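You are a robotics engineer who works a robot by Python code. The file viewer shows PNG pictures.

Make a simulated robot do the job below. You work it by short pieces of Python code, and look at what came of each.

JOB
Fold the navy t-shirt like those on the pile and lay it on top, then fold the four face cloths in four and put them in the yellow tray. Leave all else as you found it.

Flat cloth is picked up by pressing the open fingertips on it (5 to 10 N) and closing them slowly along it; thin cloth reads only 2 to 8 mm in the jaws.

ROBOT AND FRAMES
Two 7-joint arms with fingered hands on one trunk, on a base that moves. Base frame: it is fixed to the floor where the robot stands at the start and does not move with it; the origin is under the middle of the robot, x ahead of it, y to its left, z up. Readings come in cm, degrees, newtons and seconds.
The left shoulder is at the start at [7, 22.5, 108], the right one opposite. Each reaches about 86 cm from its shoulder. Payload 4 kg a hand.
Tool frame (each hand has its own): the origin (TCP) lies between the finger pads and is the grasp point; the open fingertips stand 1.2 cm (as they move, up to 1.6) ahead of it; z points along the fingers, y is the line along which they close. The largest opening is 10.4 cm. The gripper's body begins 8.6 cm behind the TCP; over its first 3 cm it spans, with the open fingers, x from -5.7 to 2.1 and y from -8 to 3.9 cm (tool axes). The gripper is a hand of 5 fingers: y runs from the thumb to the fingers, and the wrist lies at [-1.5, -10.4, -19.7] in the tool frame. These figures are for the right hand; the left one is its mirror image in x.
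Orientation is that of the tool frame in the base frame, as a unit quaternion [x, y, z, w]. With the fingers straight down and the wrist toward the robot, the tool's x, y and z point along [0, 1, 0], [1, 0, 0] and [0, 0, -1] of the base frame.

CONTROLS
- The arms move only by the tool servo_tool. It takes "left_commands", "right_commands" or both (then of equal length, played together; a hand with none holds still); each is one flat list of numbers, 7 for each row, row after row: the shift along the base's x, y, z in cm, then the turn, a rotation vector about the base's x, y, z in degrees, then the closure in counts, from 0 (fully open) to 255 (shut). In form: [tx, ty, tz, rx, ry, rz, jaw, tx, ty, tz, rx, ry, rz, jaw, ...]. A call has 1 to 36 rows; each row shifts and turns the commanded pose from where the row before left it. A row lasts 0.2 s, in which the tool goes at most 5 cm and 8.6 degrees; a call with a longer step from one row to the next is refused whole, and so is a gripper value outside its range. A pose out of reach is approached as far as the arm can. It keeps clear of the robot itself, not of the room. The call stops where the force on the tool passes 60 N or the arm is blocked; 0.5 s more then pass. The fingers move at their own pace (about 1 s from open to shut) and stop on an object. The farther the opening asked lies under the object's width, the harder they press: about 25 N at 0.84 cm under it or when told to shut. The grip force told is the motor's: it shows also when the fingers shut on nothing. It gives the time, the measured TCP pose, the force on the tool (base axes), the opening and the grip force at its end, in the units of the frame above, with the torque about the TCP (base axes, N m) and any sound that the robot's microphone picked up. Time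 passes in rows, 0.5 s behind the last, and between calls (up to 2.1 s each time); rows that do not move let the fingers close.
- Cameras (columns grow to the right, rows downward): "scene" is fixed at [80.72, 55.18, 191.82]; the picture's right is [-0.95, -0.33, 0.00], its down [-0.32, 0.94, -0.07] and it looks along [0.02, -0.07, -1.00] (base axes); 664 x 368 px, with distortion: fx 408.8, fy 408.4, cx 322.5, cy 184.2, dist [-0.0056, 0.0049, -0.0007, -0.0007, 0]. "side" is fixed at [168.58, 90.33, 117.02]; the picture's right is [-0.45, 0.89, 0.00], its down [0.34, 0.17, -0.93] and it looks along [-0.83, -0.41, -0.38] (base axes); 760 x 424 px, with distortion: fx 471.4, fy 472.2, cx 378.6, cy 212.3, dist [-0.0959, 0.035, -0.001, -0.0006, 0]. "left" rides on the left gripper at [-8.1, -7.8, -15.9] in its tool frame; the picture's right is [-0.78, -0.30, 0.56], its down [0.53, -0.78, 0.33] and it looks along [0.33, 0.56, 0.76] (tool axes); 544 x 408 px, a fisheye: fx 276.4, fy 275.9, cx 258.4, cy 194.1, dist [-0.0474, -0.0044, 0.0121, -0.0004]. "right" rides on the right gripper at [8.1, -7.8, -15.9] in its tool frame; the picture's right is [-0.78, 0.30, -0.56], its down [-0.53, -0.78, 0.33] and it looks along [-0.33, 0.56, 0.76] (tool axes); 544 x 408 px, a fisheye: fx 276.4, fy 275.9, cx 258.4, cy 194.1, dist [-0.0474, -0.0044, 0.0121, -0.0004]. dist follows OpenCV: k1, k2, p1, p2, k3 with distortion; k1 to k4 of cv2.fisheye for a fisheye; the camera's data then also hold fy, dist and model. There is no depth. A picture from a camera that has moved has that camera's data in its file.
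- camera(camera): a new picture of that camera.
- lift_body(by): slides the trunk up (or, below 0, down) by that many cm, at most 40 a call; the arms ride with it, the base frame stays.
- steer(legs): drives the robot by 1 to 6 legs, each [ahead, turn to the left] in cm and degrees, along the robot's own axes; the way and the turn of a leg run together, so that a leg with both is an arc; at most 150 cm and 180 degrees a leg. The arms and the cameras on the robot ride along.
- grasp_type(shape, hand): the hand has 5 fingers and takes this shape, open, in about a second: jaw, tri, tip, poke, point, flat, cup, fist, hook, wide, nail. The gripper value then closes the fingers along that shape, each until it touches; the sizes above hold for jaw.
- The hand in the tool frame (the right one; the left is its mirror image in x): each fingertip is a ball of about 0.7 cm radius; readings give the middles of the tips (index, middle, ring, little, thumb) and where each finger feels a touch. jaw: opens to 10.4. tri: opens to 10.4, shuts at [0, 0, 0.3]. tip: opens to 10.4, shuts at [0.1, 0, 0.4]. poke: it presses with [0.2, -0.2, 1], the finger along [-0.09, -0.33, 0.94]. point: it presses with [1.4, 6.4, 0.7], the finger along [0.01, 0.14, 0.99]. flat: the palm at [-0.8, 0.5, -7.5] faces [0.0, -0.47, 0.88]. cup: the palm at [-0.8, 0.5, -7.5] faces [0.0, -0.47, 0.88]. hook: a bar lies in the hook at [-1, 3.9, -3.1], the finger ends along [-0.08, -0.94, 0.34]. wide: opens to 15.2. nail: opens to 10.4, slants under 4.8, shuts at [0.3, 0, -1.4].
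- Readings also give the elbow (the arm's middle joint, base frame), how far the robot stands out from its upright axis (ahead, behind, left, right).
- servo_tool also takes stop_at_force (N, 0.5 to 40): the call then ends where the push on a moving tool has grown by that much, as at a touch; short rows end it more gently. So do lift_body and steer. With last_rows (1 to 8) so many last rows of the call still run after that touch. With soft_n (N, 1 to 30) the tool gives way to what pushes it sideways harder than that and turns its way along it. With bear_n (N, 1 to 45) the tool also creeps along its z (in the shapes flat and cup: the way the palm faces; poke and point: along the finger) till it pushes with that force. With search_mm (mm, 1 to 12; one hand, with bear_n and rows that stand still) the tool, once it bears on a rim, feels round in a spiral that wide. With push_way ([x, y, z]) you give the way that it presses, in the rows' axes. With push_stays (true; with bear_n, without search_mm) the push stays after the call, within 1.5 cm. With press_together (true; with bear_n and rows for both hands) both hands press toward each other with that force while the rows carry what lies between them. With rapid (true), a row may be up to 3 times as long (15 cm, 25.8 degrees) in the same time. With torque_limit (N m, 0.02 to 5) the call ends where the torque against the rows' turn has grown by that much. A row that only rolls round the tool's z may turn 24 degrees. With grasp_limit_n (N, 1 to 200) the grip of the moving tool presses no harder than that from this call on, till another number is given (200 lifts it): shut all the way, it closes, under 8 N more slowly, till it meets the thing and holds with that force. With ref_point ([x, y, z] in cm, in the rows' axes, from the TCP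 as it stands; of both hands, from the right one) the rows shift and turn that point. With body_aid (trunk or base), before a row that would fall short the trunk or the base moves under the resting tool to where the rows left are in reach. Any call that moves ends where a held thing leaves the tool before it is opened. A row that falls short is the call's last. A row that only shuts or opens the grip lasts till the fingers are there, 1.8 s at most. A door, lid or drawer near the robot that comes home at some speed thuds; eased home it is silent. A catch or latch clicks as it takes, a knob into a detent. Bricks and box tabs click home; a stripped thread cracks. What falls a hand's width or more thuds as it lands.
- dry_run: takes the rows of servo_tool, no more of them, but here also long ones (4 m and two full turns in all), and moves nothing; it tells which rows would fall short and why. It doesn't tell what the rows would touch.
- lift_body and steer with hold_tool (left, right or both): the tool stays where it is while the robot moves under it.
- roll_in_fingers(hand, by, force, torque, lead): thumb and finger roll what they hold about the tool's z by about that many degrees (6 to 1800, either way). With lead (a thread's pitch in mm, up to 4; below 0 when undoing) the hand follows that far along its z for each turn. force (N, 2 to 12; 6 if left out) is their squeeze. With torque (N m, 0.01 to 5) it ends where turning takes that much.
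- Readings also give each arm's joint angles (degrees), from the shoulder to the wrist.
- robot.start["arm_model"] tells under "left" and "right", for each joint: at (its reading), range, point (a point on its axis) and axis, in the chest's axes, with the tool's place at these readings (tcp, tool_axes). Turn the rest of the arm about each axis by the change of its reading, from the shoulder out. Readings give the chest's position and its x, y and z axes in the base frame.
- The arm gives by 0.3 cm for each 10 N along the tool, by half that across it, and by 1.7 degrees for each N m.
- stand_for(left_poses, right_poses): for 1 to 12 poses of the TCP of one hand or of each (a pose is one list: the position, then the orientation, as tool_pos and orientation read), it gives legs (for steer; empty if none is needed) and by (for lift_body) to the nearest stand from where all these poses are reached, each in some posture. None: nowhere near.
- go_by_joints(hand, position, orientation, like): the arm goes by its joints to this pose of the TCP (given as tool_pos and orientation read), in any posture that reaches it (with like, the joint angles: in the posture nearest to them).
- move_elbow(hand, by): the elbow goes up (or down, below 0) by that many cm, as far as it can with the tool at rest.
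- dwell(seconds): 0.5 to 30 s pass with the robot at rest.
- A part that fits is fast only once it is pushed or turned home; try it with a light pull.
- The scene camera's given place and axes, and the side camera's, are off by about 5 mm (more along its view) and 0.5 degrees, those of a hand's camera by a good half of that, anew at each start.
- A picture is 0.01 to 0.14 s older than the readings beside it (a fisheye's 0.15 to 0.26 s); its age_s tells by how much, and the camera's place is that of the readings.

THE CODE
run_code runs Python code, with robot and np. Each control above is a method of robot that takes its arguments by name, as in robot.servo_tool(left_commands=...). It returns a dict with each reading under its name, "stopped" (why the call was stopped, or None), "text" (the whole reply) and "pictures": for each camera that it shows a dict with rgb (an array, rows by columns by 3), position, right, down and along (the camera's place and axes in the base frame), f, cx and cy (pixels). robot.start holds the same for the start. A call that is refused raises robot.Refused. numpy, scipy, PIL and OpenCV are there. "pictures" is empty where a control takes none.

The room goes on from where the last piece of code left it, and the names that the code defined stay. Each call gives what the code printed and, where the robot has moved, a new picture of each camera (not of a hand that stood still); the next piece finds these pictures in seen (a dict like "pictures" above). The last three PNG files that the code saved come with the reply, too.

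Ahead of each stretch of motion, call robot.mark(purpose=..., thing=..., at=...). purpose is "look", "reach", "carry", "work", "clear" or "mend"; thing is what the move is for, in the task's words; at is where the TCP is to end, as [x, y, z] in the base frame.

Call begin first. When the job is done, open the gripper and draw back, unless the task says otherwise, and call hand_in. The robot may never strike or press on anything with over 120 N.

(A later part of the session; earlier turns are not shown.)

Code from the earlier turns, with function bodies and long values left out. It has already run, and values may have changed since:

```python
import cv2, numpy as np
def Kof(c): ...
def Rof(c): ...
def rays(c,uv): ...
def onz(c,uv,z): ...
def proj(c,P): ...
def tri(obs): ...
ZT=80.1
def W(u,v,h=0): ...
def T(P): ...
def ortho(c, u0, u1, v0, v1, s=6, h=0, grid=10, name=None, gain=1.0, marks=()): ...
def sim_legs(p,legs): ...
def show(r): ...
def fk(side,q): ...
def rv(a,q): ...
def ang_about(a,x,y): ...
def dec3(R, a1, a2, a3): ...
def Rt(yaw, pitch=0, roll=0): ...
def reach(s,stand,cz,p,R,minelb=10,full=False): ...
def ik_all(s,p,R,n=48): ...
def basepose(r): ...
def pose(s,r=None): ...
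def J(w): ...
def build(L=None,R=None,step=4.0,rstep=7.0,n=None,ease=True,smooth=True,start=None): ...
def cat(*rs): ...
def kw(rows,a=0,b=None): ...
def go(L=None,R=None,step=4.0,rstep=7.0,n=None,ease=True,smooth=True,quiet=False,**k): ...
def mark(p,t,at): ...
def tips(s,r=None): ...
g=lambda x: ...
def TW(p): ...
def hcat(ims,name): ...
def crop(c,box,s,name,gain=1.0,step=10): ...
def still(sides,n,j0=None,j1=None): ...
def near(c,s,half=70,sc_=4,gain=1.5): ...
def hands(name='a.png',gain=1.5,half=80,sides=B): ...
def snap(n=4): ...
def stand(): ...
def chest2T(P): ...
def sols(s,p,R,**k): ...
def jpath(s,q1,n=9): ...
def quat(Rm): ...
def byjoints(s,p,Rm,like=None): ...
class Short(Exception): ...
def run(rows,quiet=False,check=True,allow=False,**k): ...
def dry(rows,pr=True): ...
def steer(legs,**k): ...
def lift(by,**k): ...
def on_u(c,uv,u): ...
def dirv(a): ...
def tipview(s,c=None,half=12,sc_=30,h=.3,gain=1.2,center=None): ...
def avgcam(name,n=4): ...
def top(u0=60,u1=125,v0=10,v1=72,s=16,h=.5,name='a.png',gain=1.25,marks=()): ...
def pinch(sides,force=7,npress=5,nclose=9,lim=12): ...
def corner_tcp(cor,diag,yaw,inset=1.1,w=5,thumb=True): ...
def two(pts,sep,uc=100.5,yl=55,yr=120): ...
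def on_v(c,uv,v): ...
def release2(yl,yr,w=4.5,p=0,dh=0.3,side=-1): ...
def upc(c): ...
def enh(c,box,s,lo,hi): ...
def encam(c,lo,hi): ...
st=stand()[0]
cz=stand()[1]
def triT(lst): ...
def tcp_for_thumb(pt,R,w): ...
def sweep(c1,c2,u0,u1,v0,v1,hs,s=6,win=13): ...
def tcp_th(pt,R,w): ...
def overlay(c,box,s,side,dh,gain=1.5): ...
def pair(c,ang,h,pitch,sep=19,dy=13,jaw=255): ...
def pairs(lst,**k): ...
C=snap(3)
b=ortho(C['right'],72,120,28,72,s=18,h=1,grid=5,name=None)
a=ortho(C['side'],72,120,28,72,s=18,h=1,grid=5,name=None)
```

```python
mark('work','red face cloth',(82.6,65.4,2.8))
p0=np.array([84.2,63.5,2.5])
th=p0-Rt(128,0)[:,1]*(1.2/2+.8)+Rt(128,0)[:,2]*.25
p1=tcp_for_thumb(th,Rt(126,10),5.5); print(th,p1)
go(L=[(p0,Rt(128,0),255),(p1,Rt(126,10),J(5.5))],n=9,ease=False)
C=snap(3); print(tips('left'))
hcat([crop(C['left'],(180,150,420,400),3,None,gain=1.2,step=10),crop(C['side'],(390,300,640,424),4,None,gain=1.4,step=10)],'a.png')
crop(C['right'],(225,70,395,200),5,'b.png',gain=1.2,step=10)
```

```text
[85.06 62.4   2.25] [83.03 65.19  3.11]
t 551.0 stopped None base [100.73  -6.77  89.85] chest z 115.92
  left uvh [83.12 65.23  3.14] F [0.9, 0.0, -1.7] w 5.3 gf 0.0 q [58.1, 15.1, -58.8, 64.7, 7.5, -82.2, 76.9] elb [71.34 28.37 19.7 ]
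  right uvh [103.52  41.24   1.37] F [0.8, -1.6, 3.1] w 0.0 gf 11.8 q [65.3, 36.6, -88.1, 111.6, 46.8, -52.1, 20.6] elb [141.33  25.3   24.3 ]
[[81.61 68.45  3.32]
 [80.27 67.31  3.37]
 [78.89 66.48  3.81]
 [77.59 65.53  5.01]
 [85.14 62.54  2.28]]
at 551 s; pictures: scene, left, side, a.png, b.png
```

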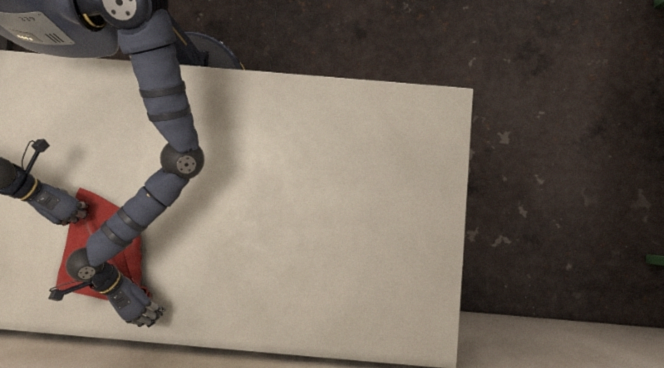

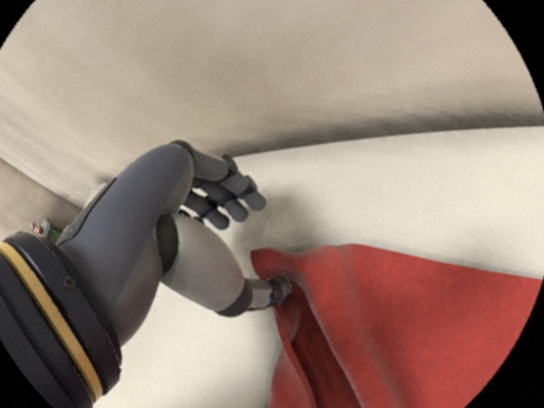

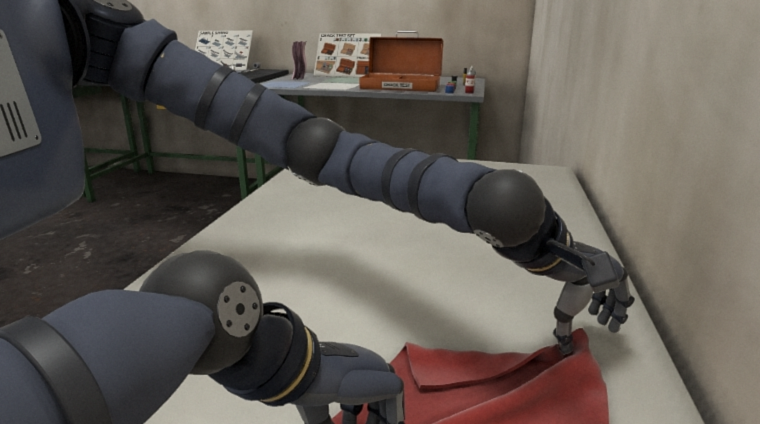

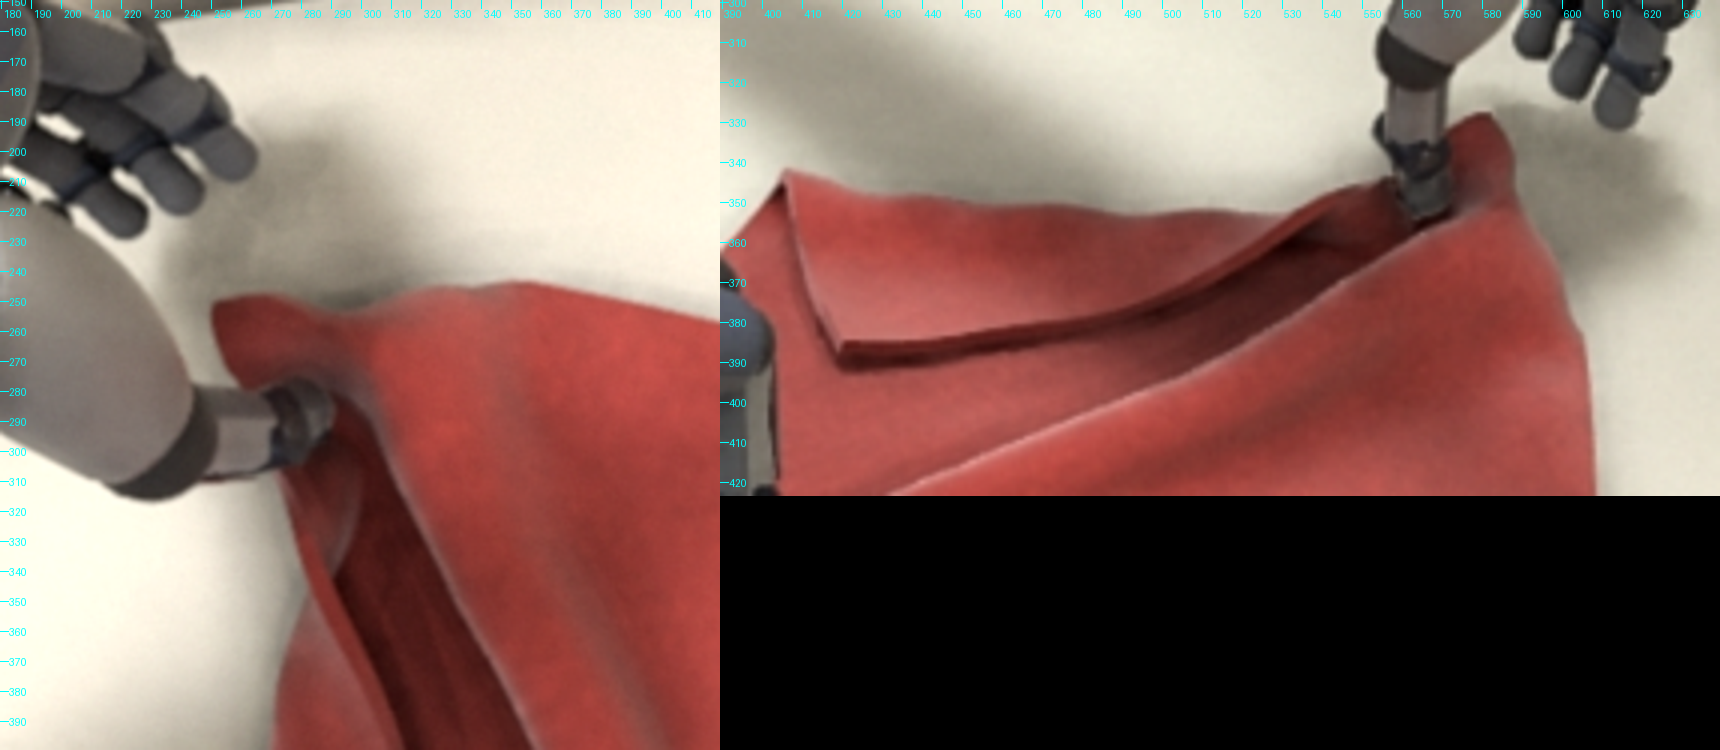

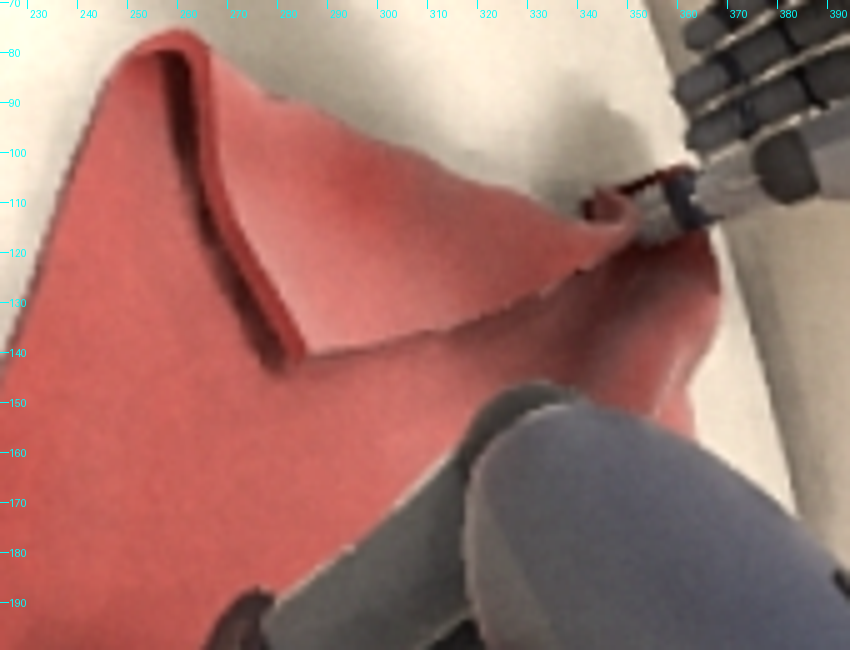

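```python
def curve_tri(ca,pa,cb,pb):
    # for each point of pa find best match on polyline pb
    pb=np.array(pb,float); dense=np.concatenate([np.linspace(pb[i],pb[i+1],12) for i in range(len(pb)-1)])
    for p in pa:
        res=[triT([(ca,p),(cb,tuple(q))]) for q in dense]; k=int(np.argmin([max(e) for _,e in res])); print(p,dense[k].round(0),res[k])
print('wing edge'); curve_tri(C['left'],[(273,310),(288,345),(308,395)],C['side'],[(558,345),(540,350),(525,360),(500,374),(470,382),(420,386)])
print('ridge'); curve_tri(C['left'],[(305,300),(328,345),(355,395)],C['side'],[(580,351),(560,360),(540,372),(500,394),(440,420)])
print('LB',triT([(C['right'],(285,141)),(C['side'],(420,387))]),'fold end',triT([(C['right'],(259,77)),(C['side'],(406,343))]),'LT',triT([(C['left'],(251,251)),(C['side'],(581,328))]))
```

```text
wing edge
(273, 310) [555. 346.] (array([85.08, 60.89,  2.22]), [0.02, 0.02])
(288, 345) [545. 349.] (array([87.96, 59.24,  3.86]), [0.01, 0.01])
(308, 395) [518. 364.] (array([89.72, 56.42,  2.74]), [0.0, 0.0])
ridge
(305, 300) [569. 356.] (array([87.62, 62.04,  2.98]), [0.02, 0.02])
(328, 345) [553. 364.] (array([90.18, 59.87,  3.61]), [0.02, 0.02])
(355, 395) [533. 376.] (array([92.61, 57.61,  3.77]), [0.01, 0.01])
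LB (array([93.87, 46.3 ,  1.34]), [0.05, 0.05]) fold end (array([87.41, 43.72,  1.61]), [0.16, 0.16]) LT (array([82.29, 64.34,  3.13]), [0.22, 0.22])
at 551 s; pictures: none, as the robot has not moved
```

```python
print('wing edge'); curve_tri(C['left'],[(273,310),(288,345),(308,395)],C['right'],[(347,108),(351,114),(345,120),(335,126),(315,135),(300,139),(285,141)])
a=ortho(C['scene'],75,105,38,70,s=26,h=2,grid=5,name=None,gain=1.5); b=ortho(C['left'],75,105,38,70,s=26,h=2,grid=5,name=None,gain=1.3)
hcat([a,b],'a.png')
```

```text
wing edge
(273, 310) [348. 110.] (array([84.97, 60.9 ,  2.08]), [0.02, 0.02])
(288, 345) [347. 118.] (array([87.13, 58.99,  2.4 ]), [0.01, 0.01])
(308, 395) [333. 127.] (array([89.2 , 56.  ,  1.48]), [0.0, 0.0])
at 551 s; pictures: a.png
```

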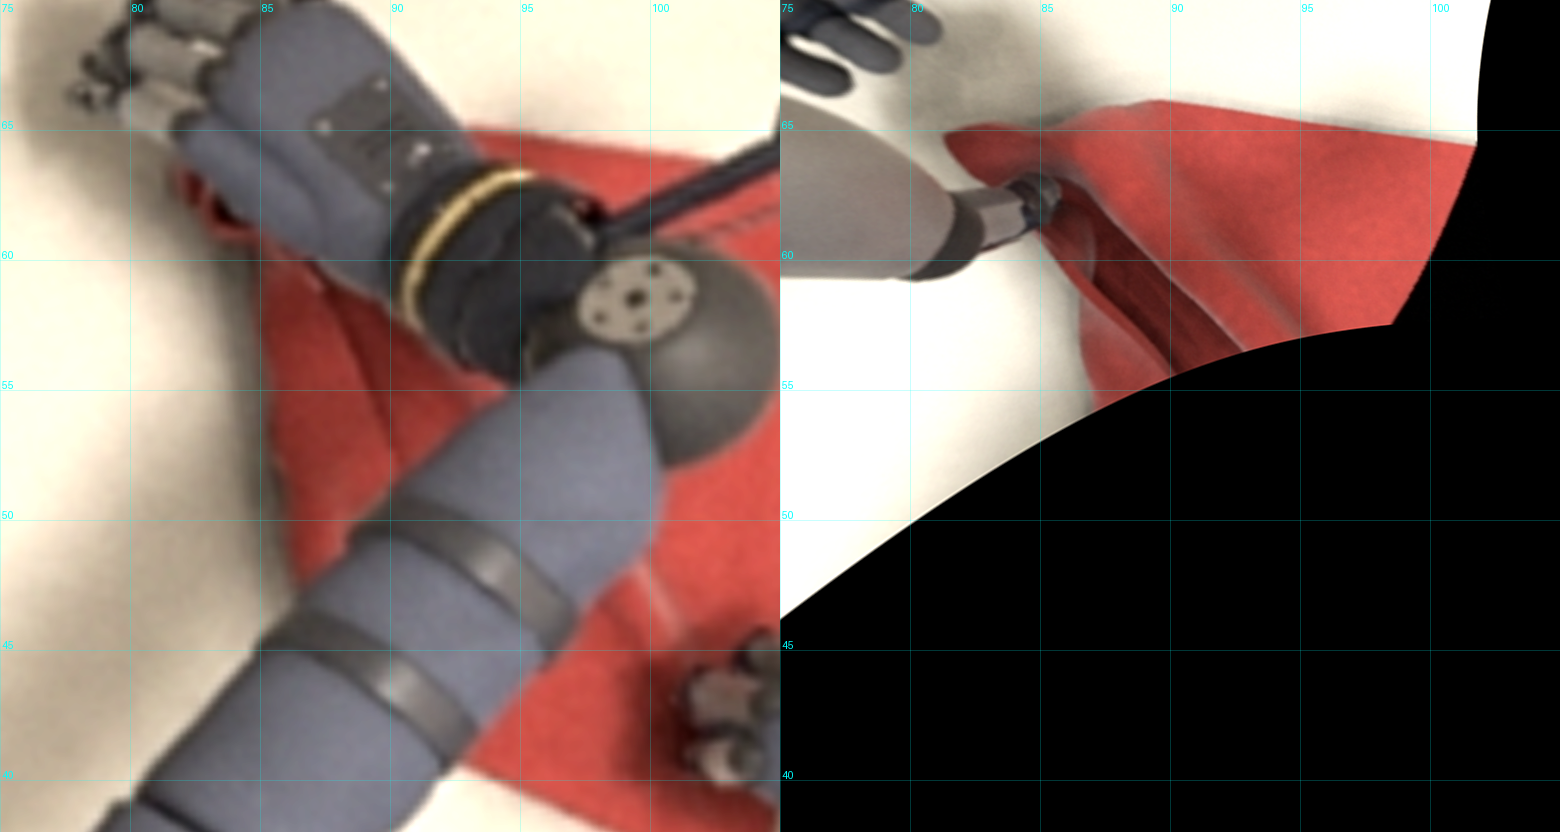

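```python
mark('work','red face cloth',(79,49,3))
def thw(pt,yaw,pitch,w=6.3,roll=0):
    R=Rt(yaw,pitch,roll); return (tcp_for_thumb(pt,R,w),R,J(w+.2))
Lw=[thw((87.3,60.7,2.05),112,16),thw((89.1,58.2,1.3),98,20),thw((88.3,54.8,1.2),90,20),thw((86.5,51,1.2),88,20),thw((83,47.7,1.2),88,20),thw((78.8,45.8,1.2),88,20)]
print([reach('left',st,cz,p,R) for p,R,j in Lw])
go(L=Lw[:4],step=1.3,rstep=5)
C=snap(3); print(tips('left'))
hcat([crop(C['right'],(215,50,395,200),4,None,gain=1.2,step=10),crop(C['side'],(370,280,640,424),4,None,gain=1.4,step=10)],'a.png')
```

```text
[45, 51, 49, 40, 32, 28]
t 554.2 stopped None base [100.73  -6.79  89.85] chest z 115.89
  left uvh [86.63 54.62  2.96] F [0.1, 1.1, 2.0] w 6.58 gf 0.1 q [46.7, 38.6, -66.6, 104.6, 5.5, -64.1, 68.7] elb [59.14 20.52 17.9 ]
  right uvh [103.53  41.23   1.37] F [1.4, -1.6, 4.4] w 0.0 gf 12.0 q [65.3, 36.6, -88.1, 111.6, 46.8, -52.1, 20.6] elb [141.33  25.3   24.3 ]
[[87.31 58.43  3.93]
 [85.59 58.54  3.89]
 [84.1  58.47  4.3 ]
 [82.36 58.32  5.51]
 [86.51 50.83  1.27]]
at 554 s; pictures: scene, left, side, a.png
```

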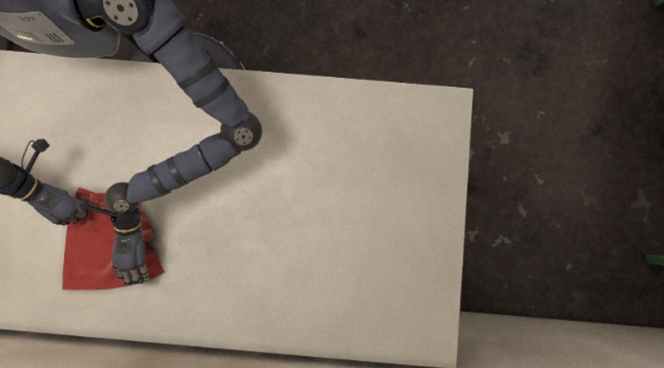

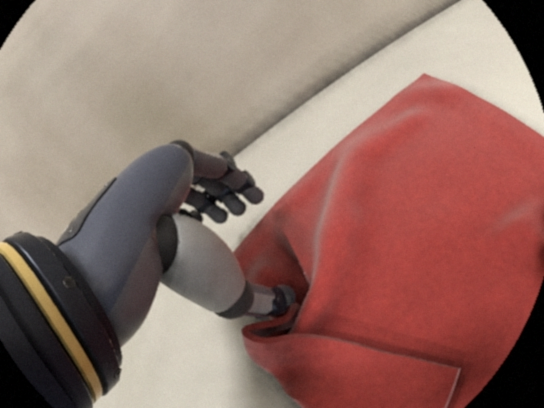

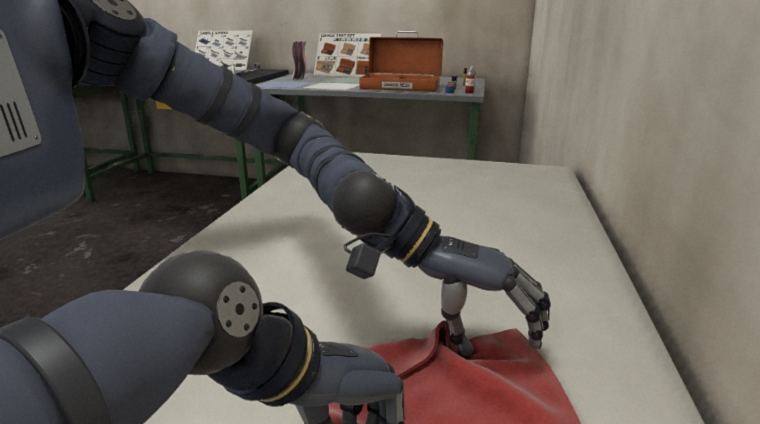

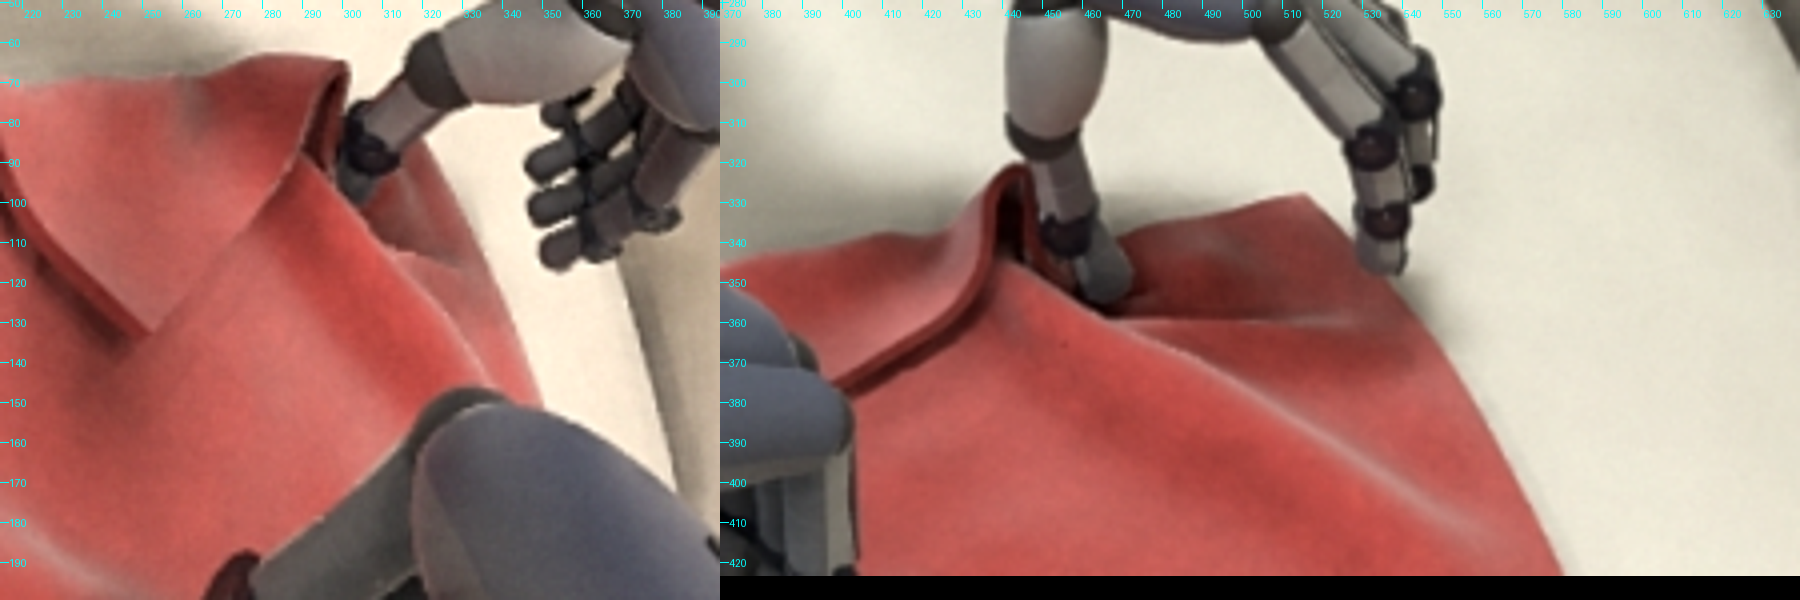

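```python
C=snap(5)
print('LB',triT([(C['right'],(252,132)),(C['left'],(460,369))]))
print('pleat top',triT([(C['right'],(299,66)),(C['left'],(244,329)),(C['side'],(443,321))]))
a=ortho(C['scene'],72,112,28,70,s=20,h=1,grid=5,name=None,gain=1.4); b=ortho(C['right'],72,112,28,70,s=20,h=1,grid=5,name=None,gain=1.1)
hcat([a,b],'a.png')
hcat([crop(C['left'],(200,200,520,408),3,None,gain=1.2,step=20),crop(C['right'],(160,40,380,300),3,None,gain=1.1,step=20)],'b.png')
```

```text
LB (array([94.63, 41.72,  1.84]), [0.04, 0.04])
pleat top (array([85.17, 47.91,  3.87]), [0.23, 0.27, 0.17])
at 554 s; pictures: a.png, b.png
```

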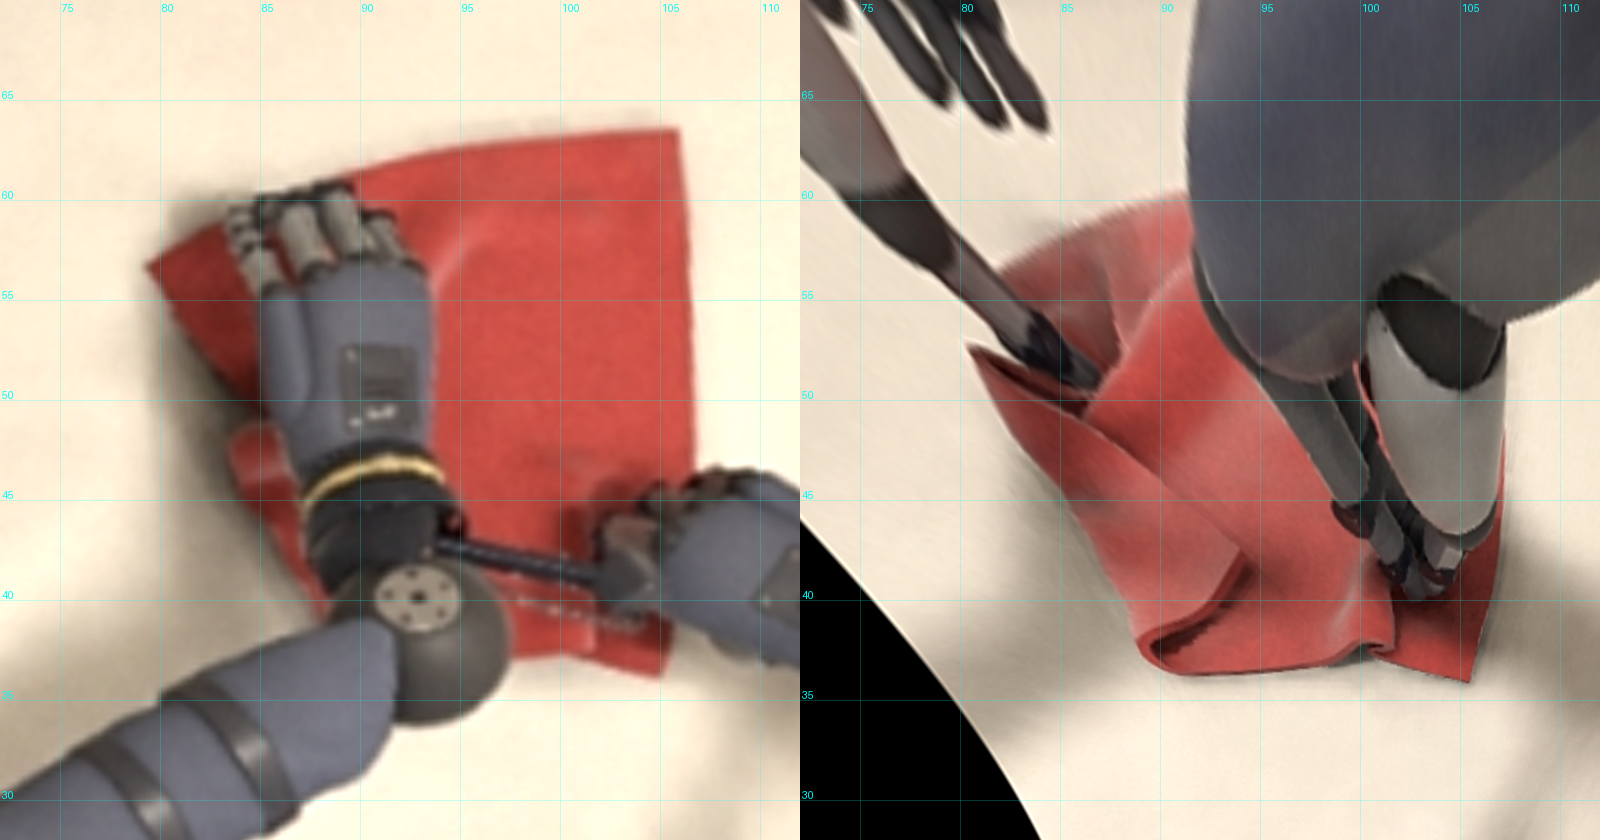

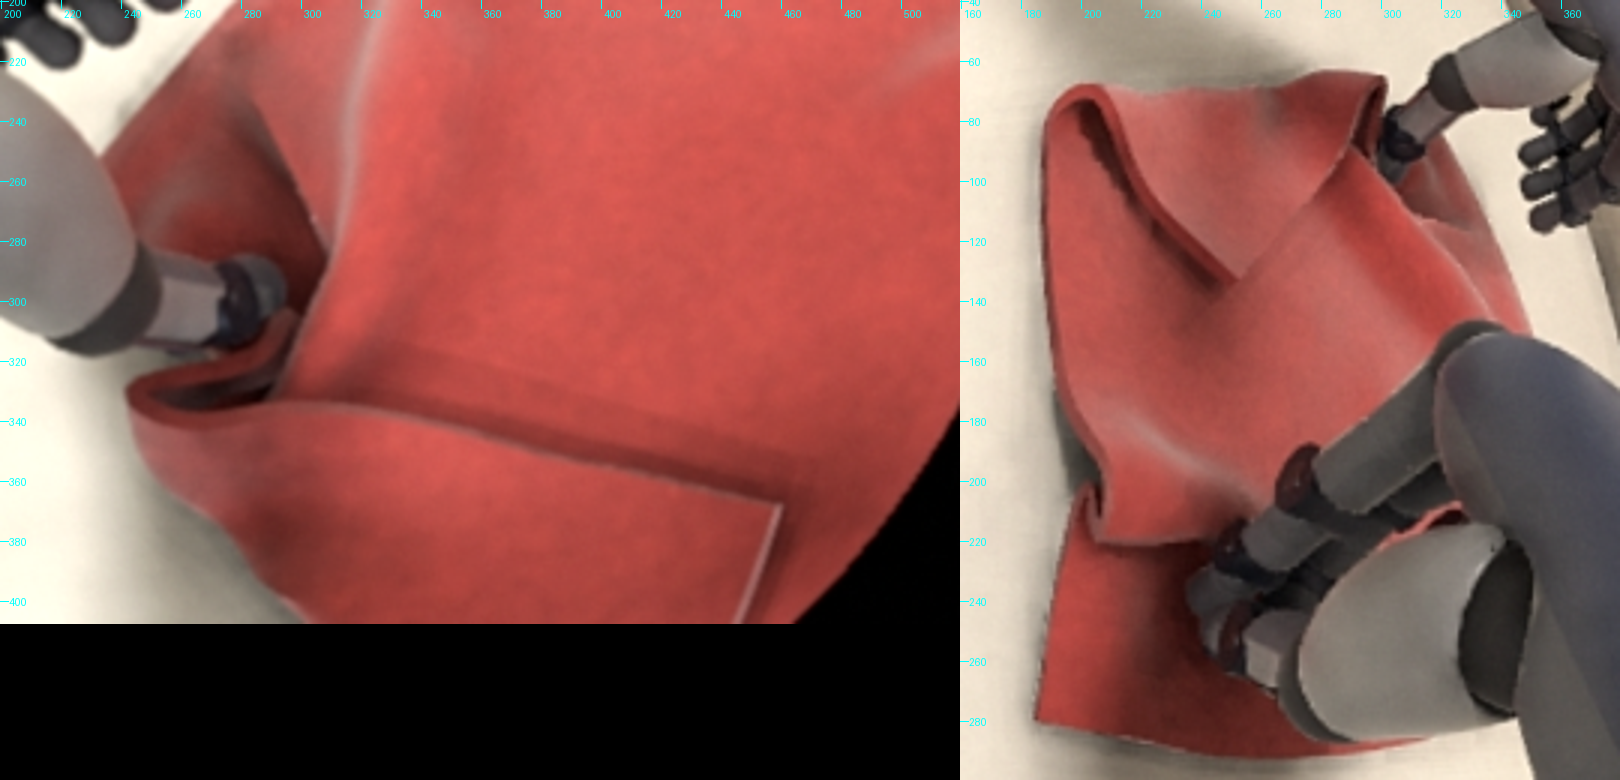

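```python
mark('mend','red face cloth',(92.5,41.5,6))
for p,R in [((92.5,41.5,6),Rt(50,0)),((93.5,41.7,1.9),Rt(50,0)),((88,38,7),Rt(45,0)),((84,36,3),Rt(40,0)),((81,35,2.4),Rt(40,0)),((81,35,2.4),Rt(20,0)),((81,35,2.4),Rt(20,-10))]: print(p,reach('left',st,cz,p,R))
go(L=[((86.7,55.2,6.2),Rt(86,18),J(6.3)),((89.5,49,8),Rt(68,9),J(5)),((92.3,41.8,6),Rt(50,0),J(4))],
   R=[((103.5,41.23,1.34),Rt(150,5,-8),255),((103.5,41.23,1.3),Rt(150,12,-8),255),((103.5,41.23,1.25),Rt(150,20,-8),255)],step=2.5)
C=snap(5); print(tips('left'),tips('right'))
hcat([crop(C['left'],(180,130,480,408),3,None,gain=1.2,step=20),crop(C['right'],(130,20,400,300),3,None,gain=1.1,step=20)],'b.png')
```

```text
(92.5, 41.5, 6) 26
(93.5, 41.7, 1.9) 29
(88, 38, 7) 18
(84, 36, 3) 19
(81, 35, 2.4) 18
(81, 35, 2.4) 25
(81, 35, 2.4) 25
t 556.5 stopped None base [100.73  -6.77  89.85] chest z 115.88
  left uvh [92.23 41.75  5.85] F [-1.5, -1.5, 0.8] w 3.96 gf 0.0 q [58.5, 45.1, -72.1, 118.0, 49.6, -63.2, 32.0] elb [56.26 21.76 23.4 ]
  right uvh [103.55  41.18   1.26] F [2.9, 0.5, 2.4] w 0.0 gf 11.7 q [52.0, 45.3, -82.0, 115.2, 29.6, -31.0, 25.3] elb [145.38  19.74  20.8 ]
[[94.45 43.47  5.46]
 [93.23 44.53  5.5 ]
 [91.99 45.63  5.89]
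 [90.85 46.86  7.04]
 [90.41 39.63  5.56]] [[102.77  40.89   0.94]
 [103.74  42.24   1.2 ]
 [105.03  43.55   1.65]
 [105.91  44.48   2.96]
 [103.67  41.26   1.07]]
at 557 s; pictures: scene, right, left, side, b.png
```

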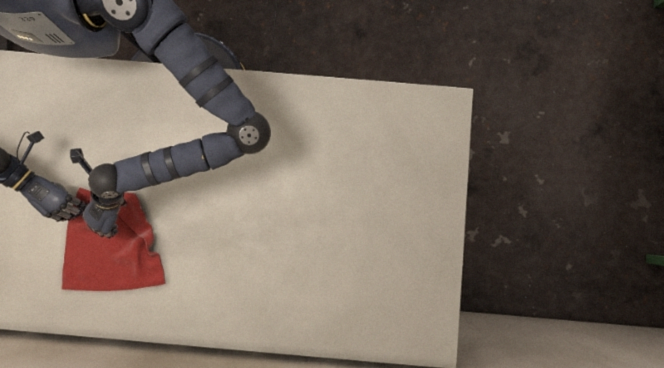

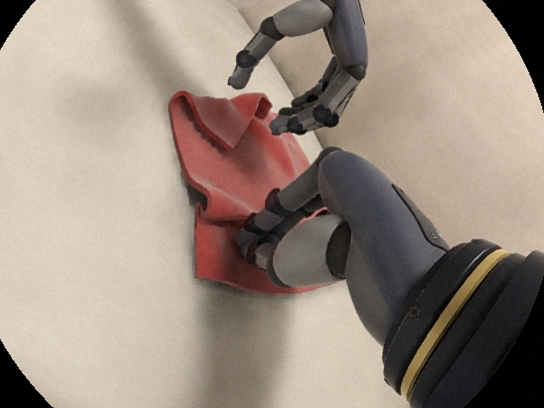

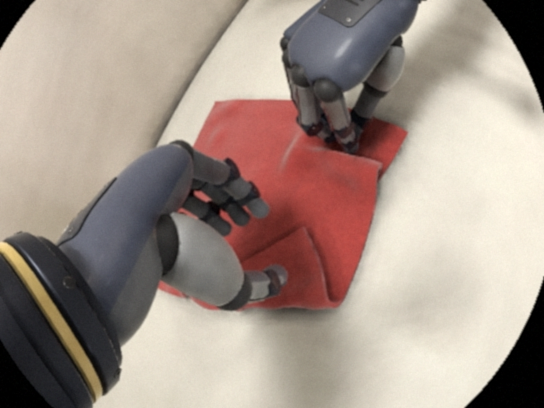

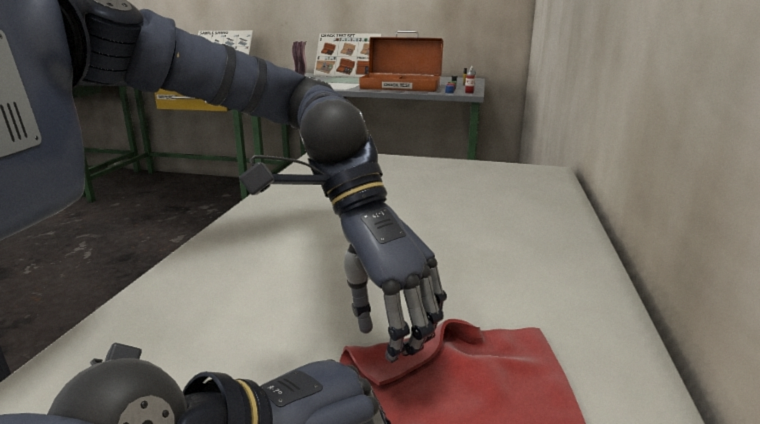

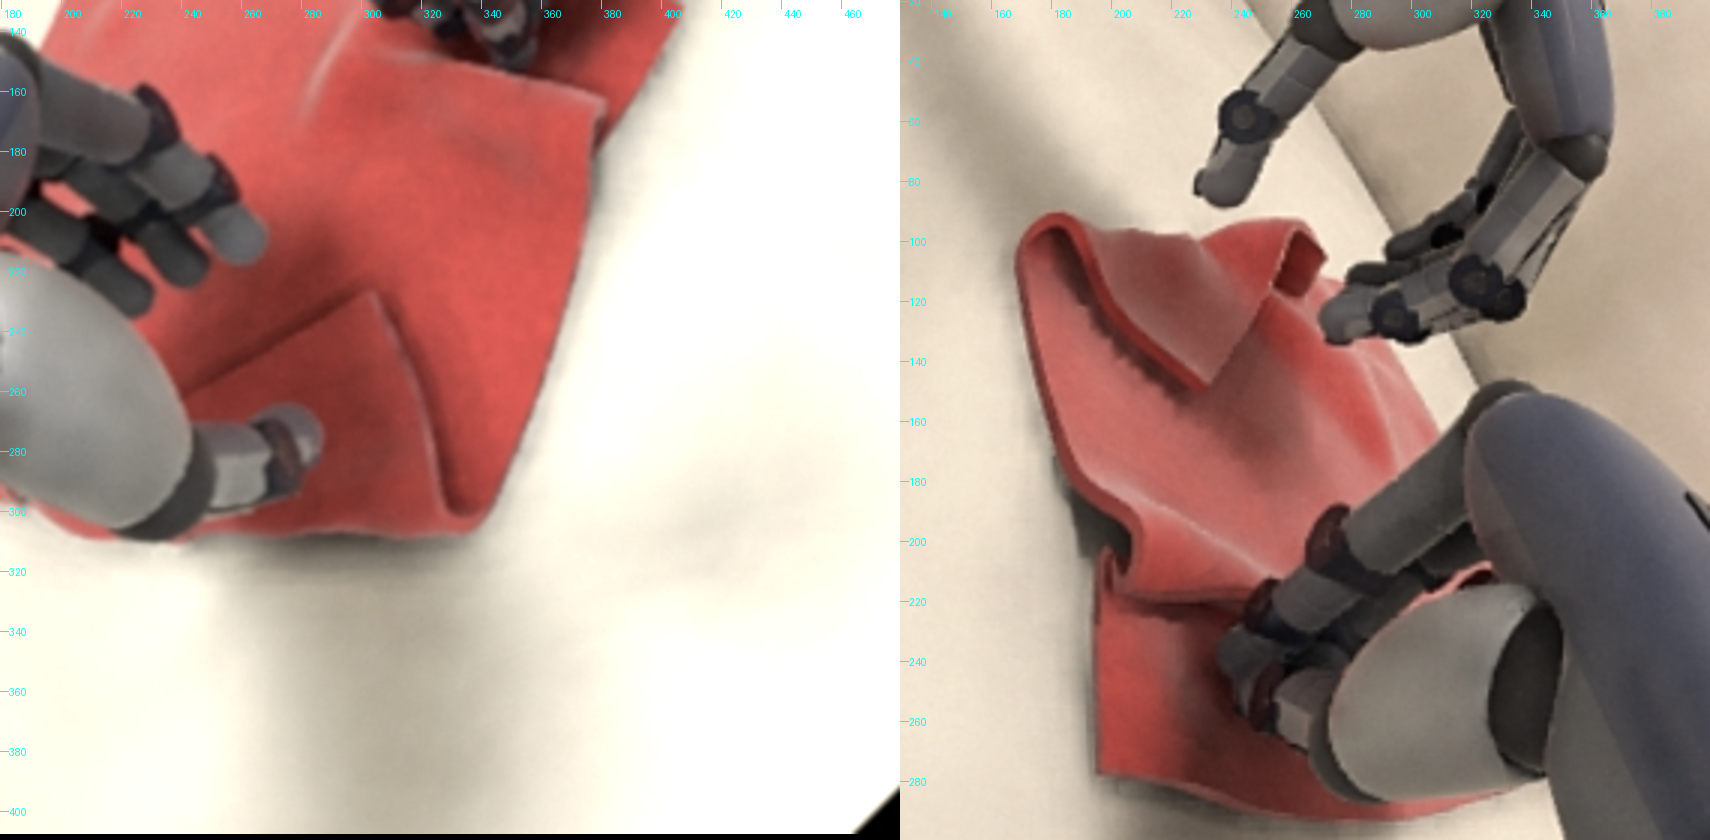

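```python
print('LB',triT([(C['right'],(232,148)),(C['left'],(304,227))]))
print('long'); curve_tri(C['left'],[(285,235),(265,246),(245,259)],C['right'],[(232,147),(243,130),(252,114),(260,96)])
print('short'); curve_tri(C['left'],[(314,245),(322,270),(326,295)],C['right'],[(232,147),(215,136),(200,122),(192,103),(184,93)])
print('shadow',[T(onz(C['right'],[p],ZT+.4)).round(1) for p in [(230,152),(215,146),(205,138)]])
print('base edge'); curve_tri(C['left'],[(350,285),(365,240),(376,195)],C['right'],[(170,100),(175,135),(183,170),(195,187)])
```

```text
LB (array([94.65, 41.55,  1.66]), [0.17, 0.17])
long
(285, 235) [236. 141.] (array([93.34, 42.8 ,  1.62]), [0.0, 0.0])
(265, 246) [243. 130.] (array([91.77, 43.94,  2.05]), [0.0, 0.0])
(245, 259) [246. 124.] (array([89.85, 45.58,  1.72]), [0.01, 0.01])
short
(314, 245) [212. 133.] (array([93.51, 39.99,  1.43]), [0.0, 0.0])
(322, 270) [196. 113.] (array([91.94, 38.41,  1.59]), [0.02, 0.02])
(326, 295) [184.  93.] (array([90.34, 37.07,  1.95]), [0.01, 0.01])
shadow [array([[93.6, 43.1,  0.4]]), array([[93.7, 41.2,  0.4]]), array([[93.1, 40.1,  0.4]])]
base edge
(350, 285) [170. 100.] (array([91.73, 35.73,  1.59]), [0.04, 0.04])
(365, 240) [176. 138.] (array([95.33, 36.2 ,  1.06]), [0.02, 0.02])
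(376, 195) [190. 179.] (array([98.97, 36.62,  1.21]), [0.01, 0.01])
at 557 s; pictures: none, as the robot has not moved
```

```python
mark('mend','red face cloth',(93.1,41.3,1.8))
go(L=[((93.0,41.3,3.6),Rt(50,0),J(3.5)),((93.1,41.3,1.8),Rt(50,0),J(3.4))],step=1.3,quiet=True)
r=run(cat(still(['left'],6,None,255),still(['left'],2,255,255)),grasp_limit_n=12)
go(L=[((92.4,41.0,3.2),Rt(49,0)),((91,40.3,4.6),Rt(46,0))],step=1.0)
C=snap(3)
hcat([crop(C['left'],(180,130,480,408),3,None,gain=1.2,step=20),crop(C['right'],(130,20,400,300),3,None,gain=1.1,step=20)],'b.png')
```

```text
t 560.1 stopped None base [100.73  -6.77  89.85] chest z 115.88
  left uvh [93.09 41.35  1.77] F [-1.2, -1.7, -1.6] w 1.2 gf 12.4 q [54.0, 43.2, -74.1, 115.5, 43.6, -60.0, 33.1] elb [57.06 21.25 21.3 ]
  right uvh [103.56  41.19   1.25] F [2.3, 0.0, 2.5] w 0.0 gf 11.7 q [51.9, 45.4, -82.0, 115.1, 29.6, -31.0, 25.3] elb [145.36  19.64  20.8 ]
t 561.8 stopped None base [100.73  -6.77  89.85] chest z 115.85
  left uvh [91.   40.34  4.6 ] F [0.0, -1.4, -1.2] w 0.74 gf 11.4 q [57.4, 48.9, -73.9, 119.7, 50.7, -58.4, 28.2] elb [54.73 20.19 23.8 ]
  right uvh [103.55  41.19   1.25] F [1.9, -0.4, 0.3] w 0.0 gf 11.7 q [52.0, 45.4, -82.0, 115.2, 29.6, -31.0, 25.3] elb [145.38  19.74  20.8 ]
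at 562 s; pictures: scene, left, side, b.png
```

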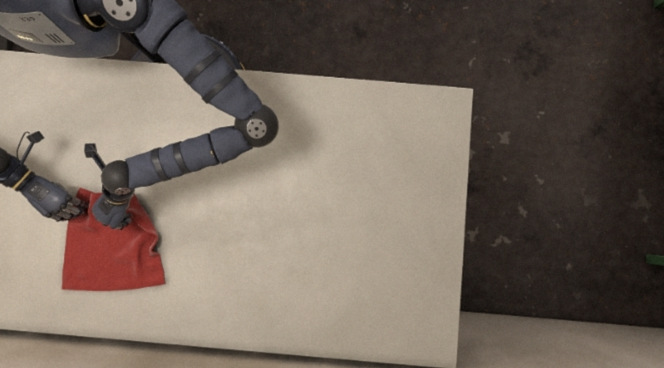

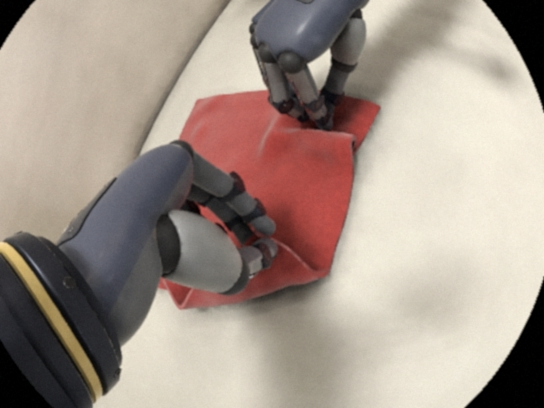

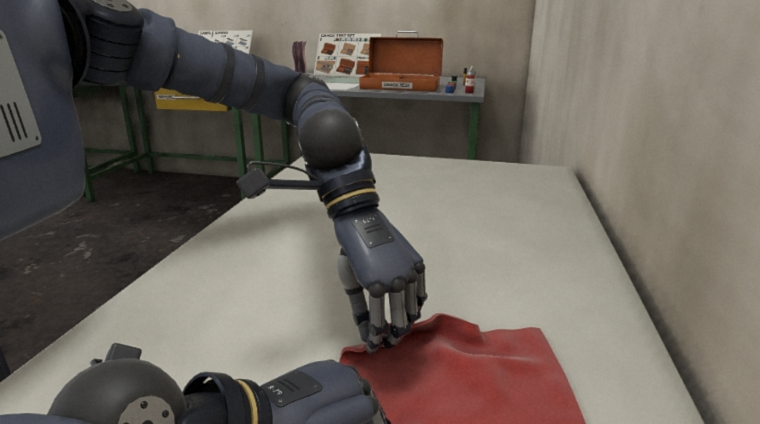

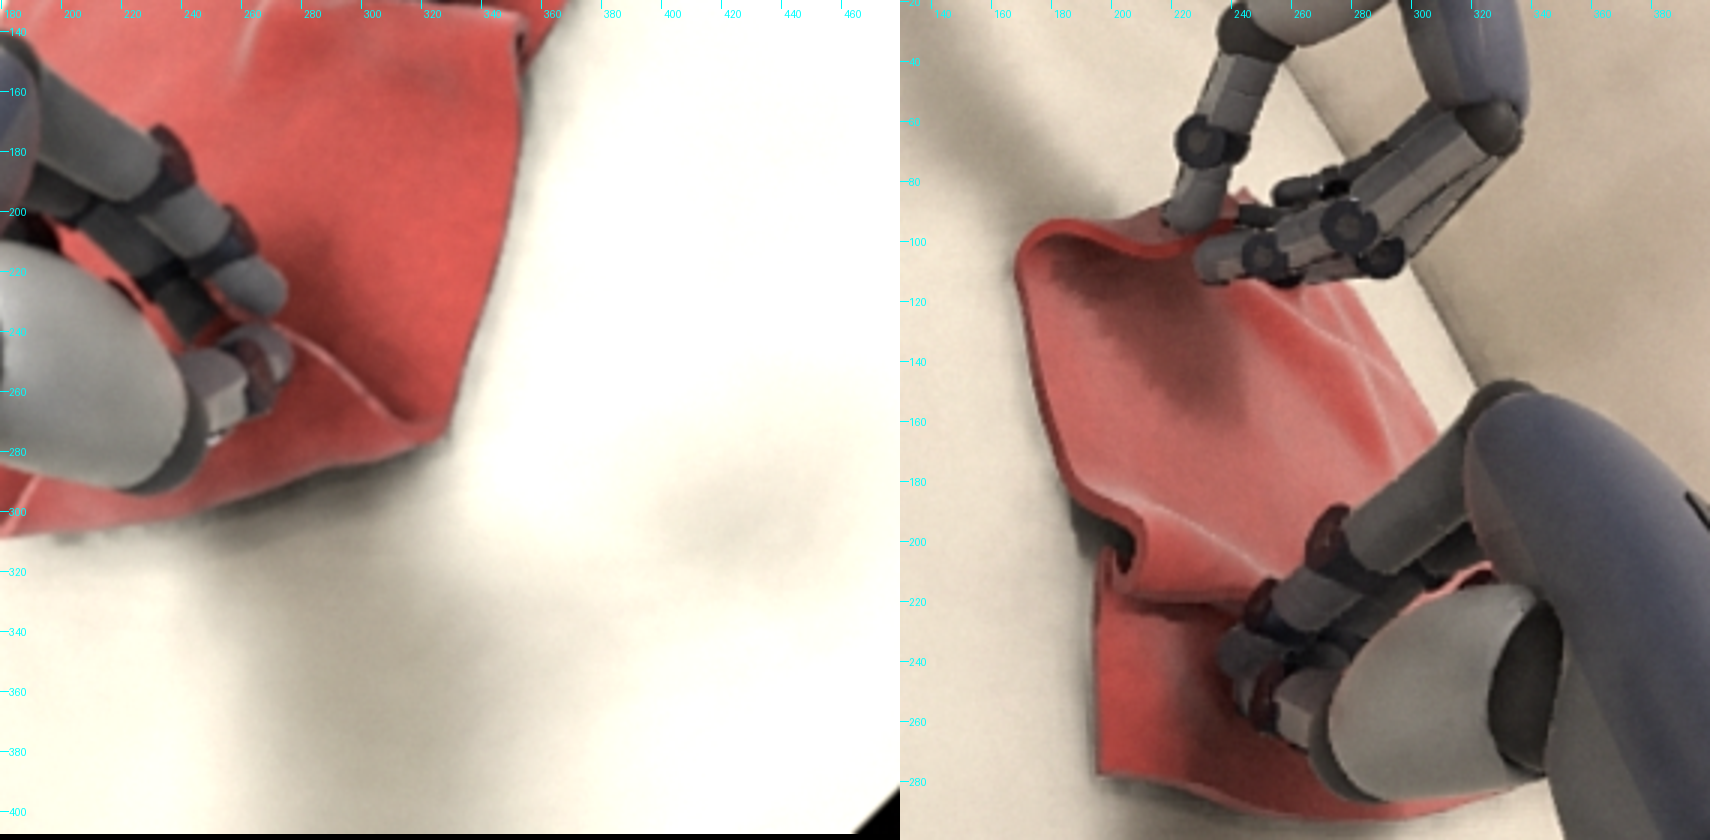

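```python
mark('work','red face cloth',(81,36.7,2.5))
r=run(still(['right'],3,255,255),bear_n=4,push_stays=True,quiet=True)
go(L=[((88,39,5.6),Rt(42,0)),((84,37.6,4.8),Rt(37,0)),((81.0,36.7,2.6),Rt(32,0))],step=1.4)
C=snap(3)
hcat([crop(C['left'],(150,60,450,330),3,None,gain=1.1,step=20),crop(C['side'],(280,280,640,424),3,None,gain=1.3,step=20)],'b.png')
a=ortho(C['scene'],72,112,28,70,s=20,h=1,grid=5,name=None,gain=1.4); b=ortho(C['right'],72,112,28,70,s=20,h=1,grid=5,name=None,gain=1.1)
hcat([a,b],'a.png')
```

```text
t 565.0 stopped None base [100.73  -6.78  89.85] chest z 115.85
  left uvh [81.03 36.69  2.6 ] F [-0.1, 1.3, -0.2] w 0.67 gf 11.9 q [54.3, 67.7, -74.6, 119.7, 75.3, -44.6, -8.9] elb [48.49 12.28 27.8 ]
  right uvh [103.5   41.23   1.19] F [1.5, -1.0, 3.4] w 0.0 gf 12.1 q [51.9, 45.3, -82.0, 115.0, 29.6, -30.8, 25.3] elb [145.38  19.74  20.8 ]
at 565 s; pictures: scene, left, side, b.png, a.png
```

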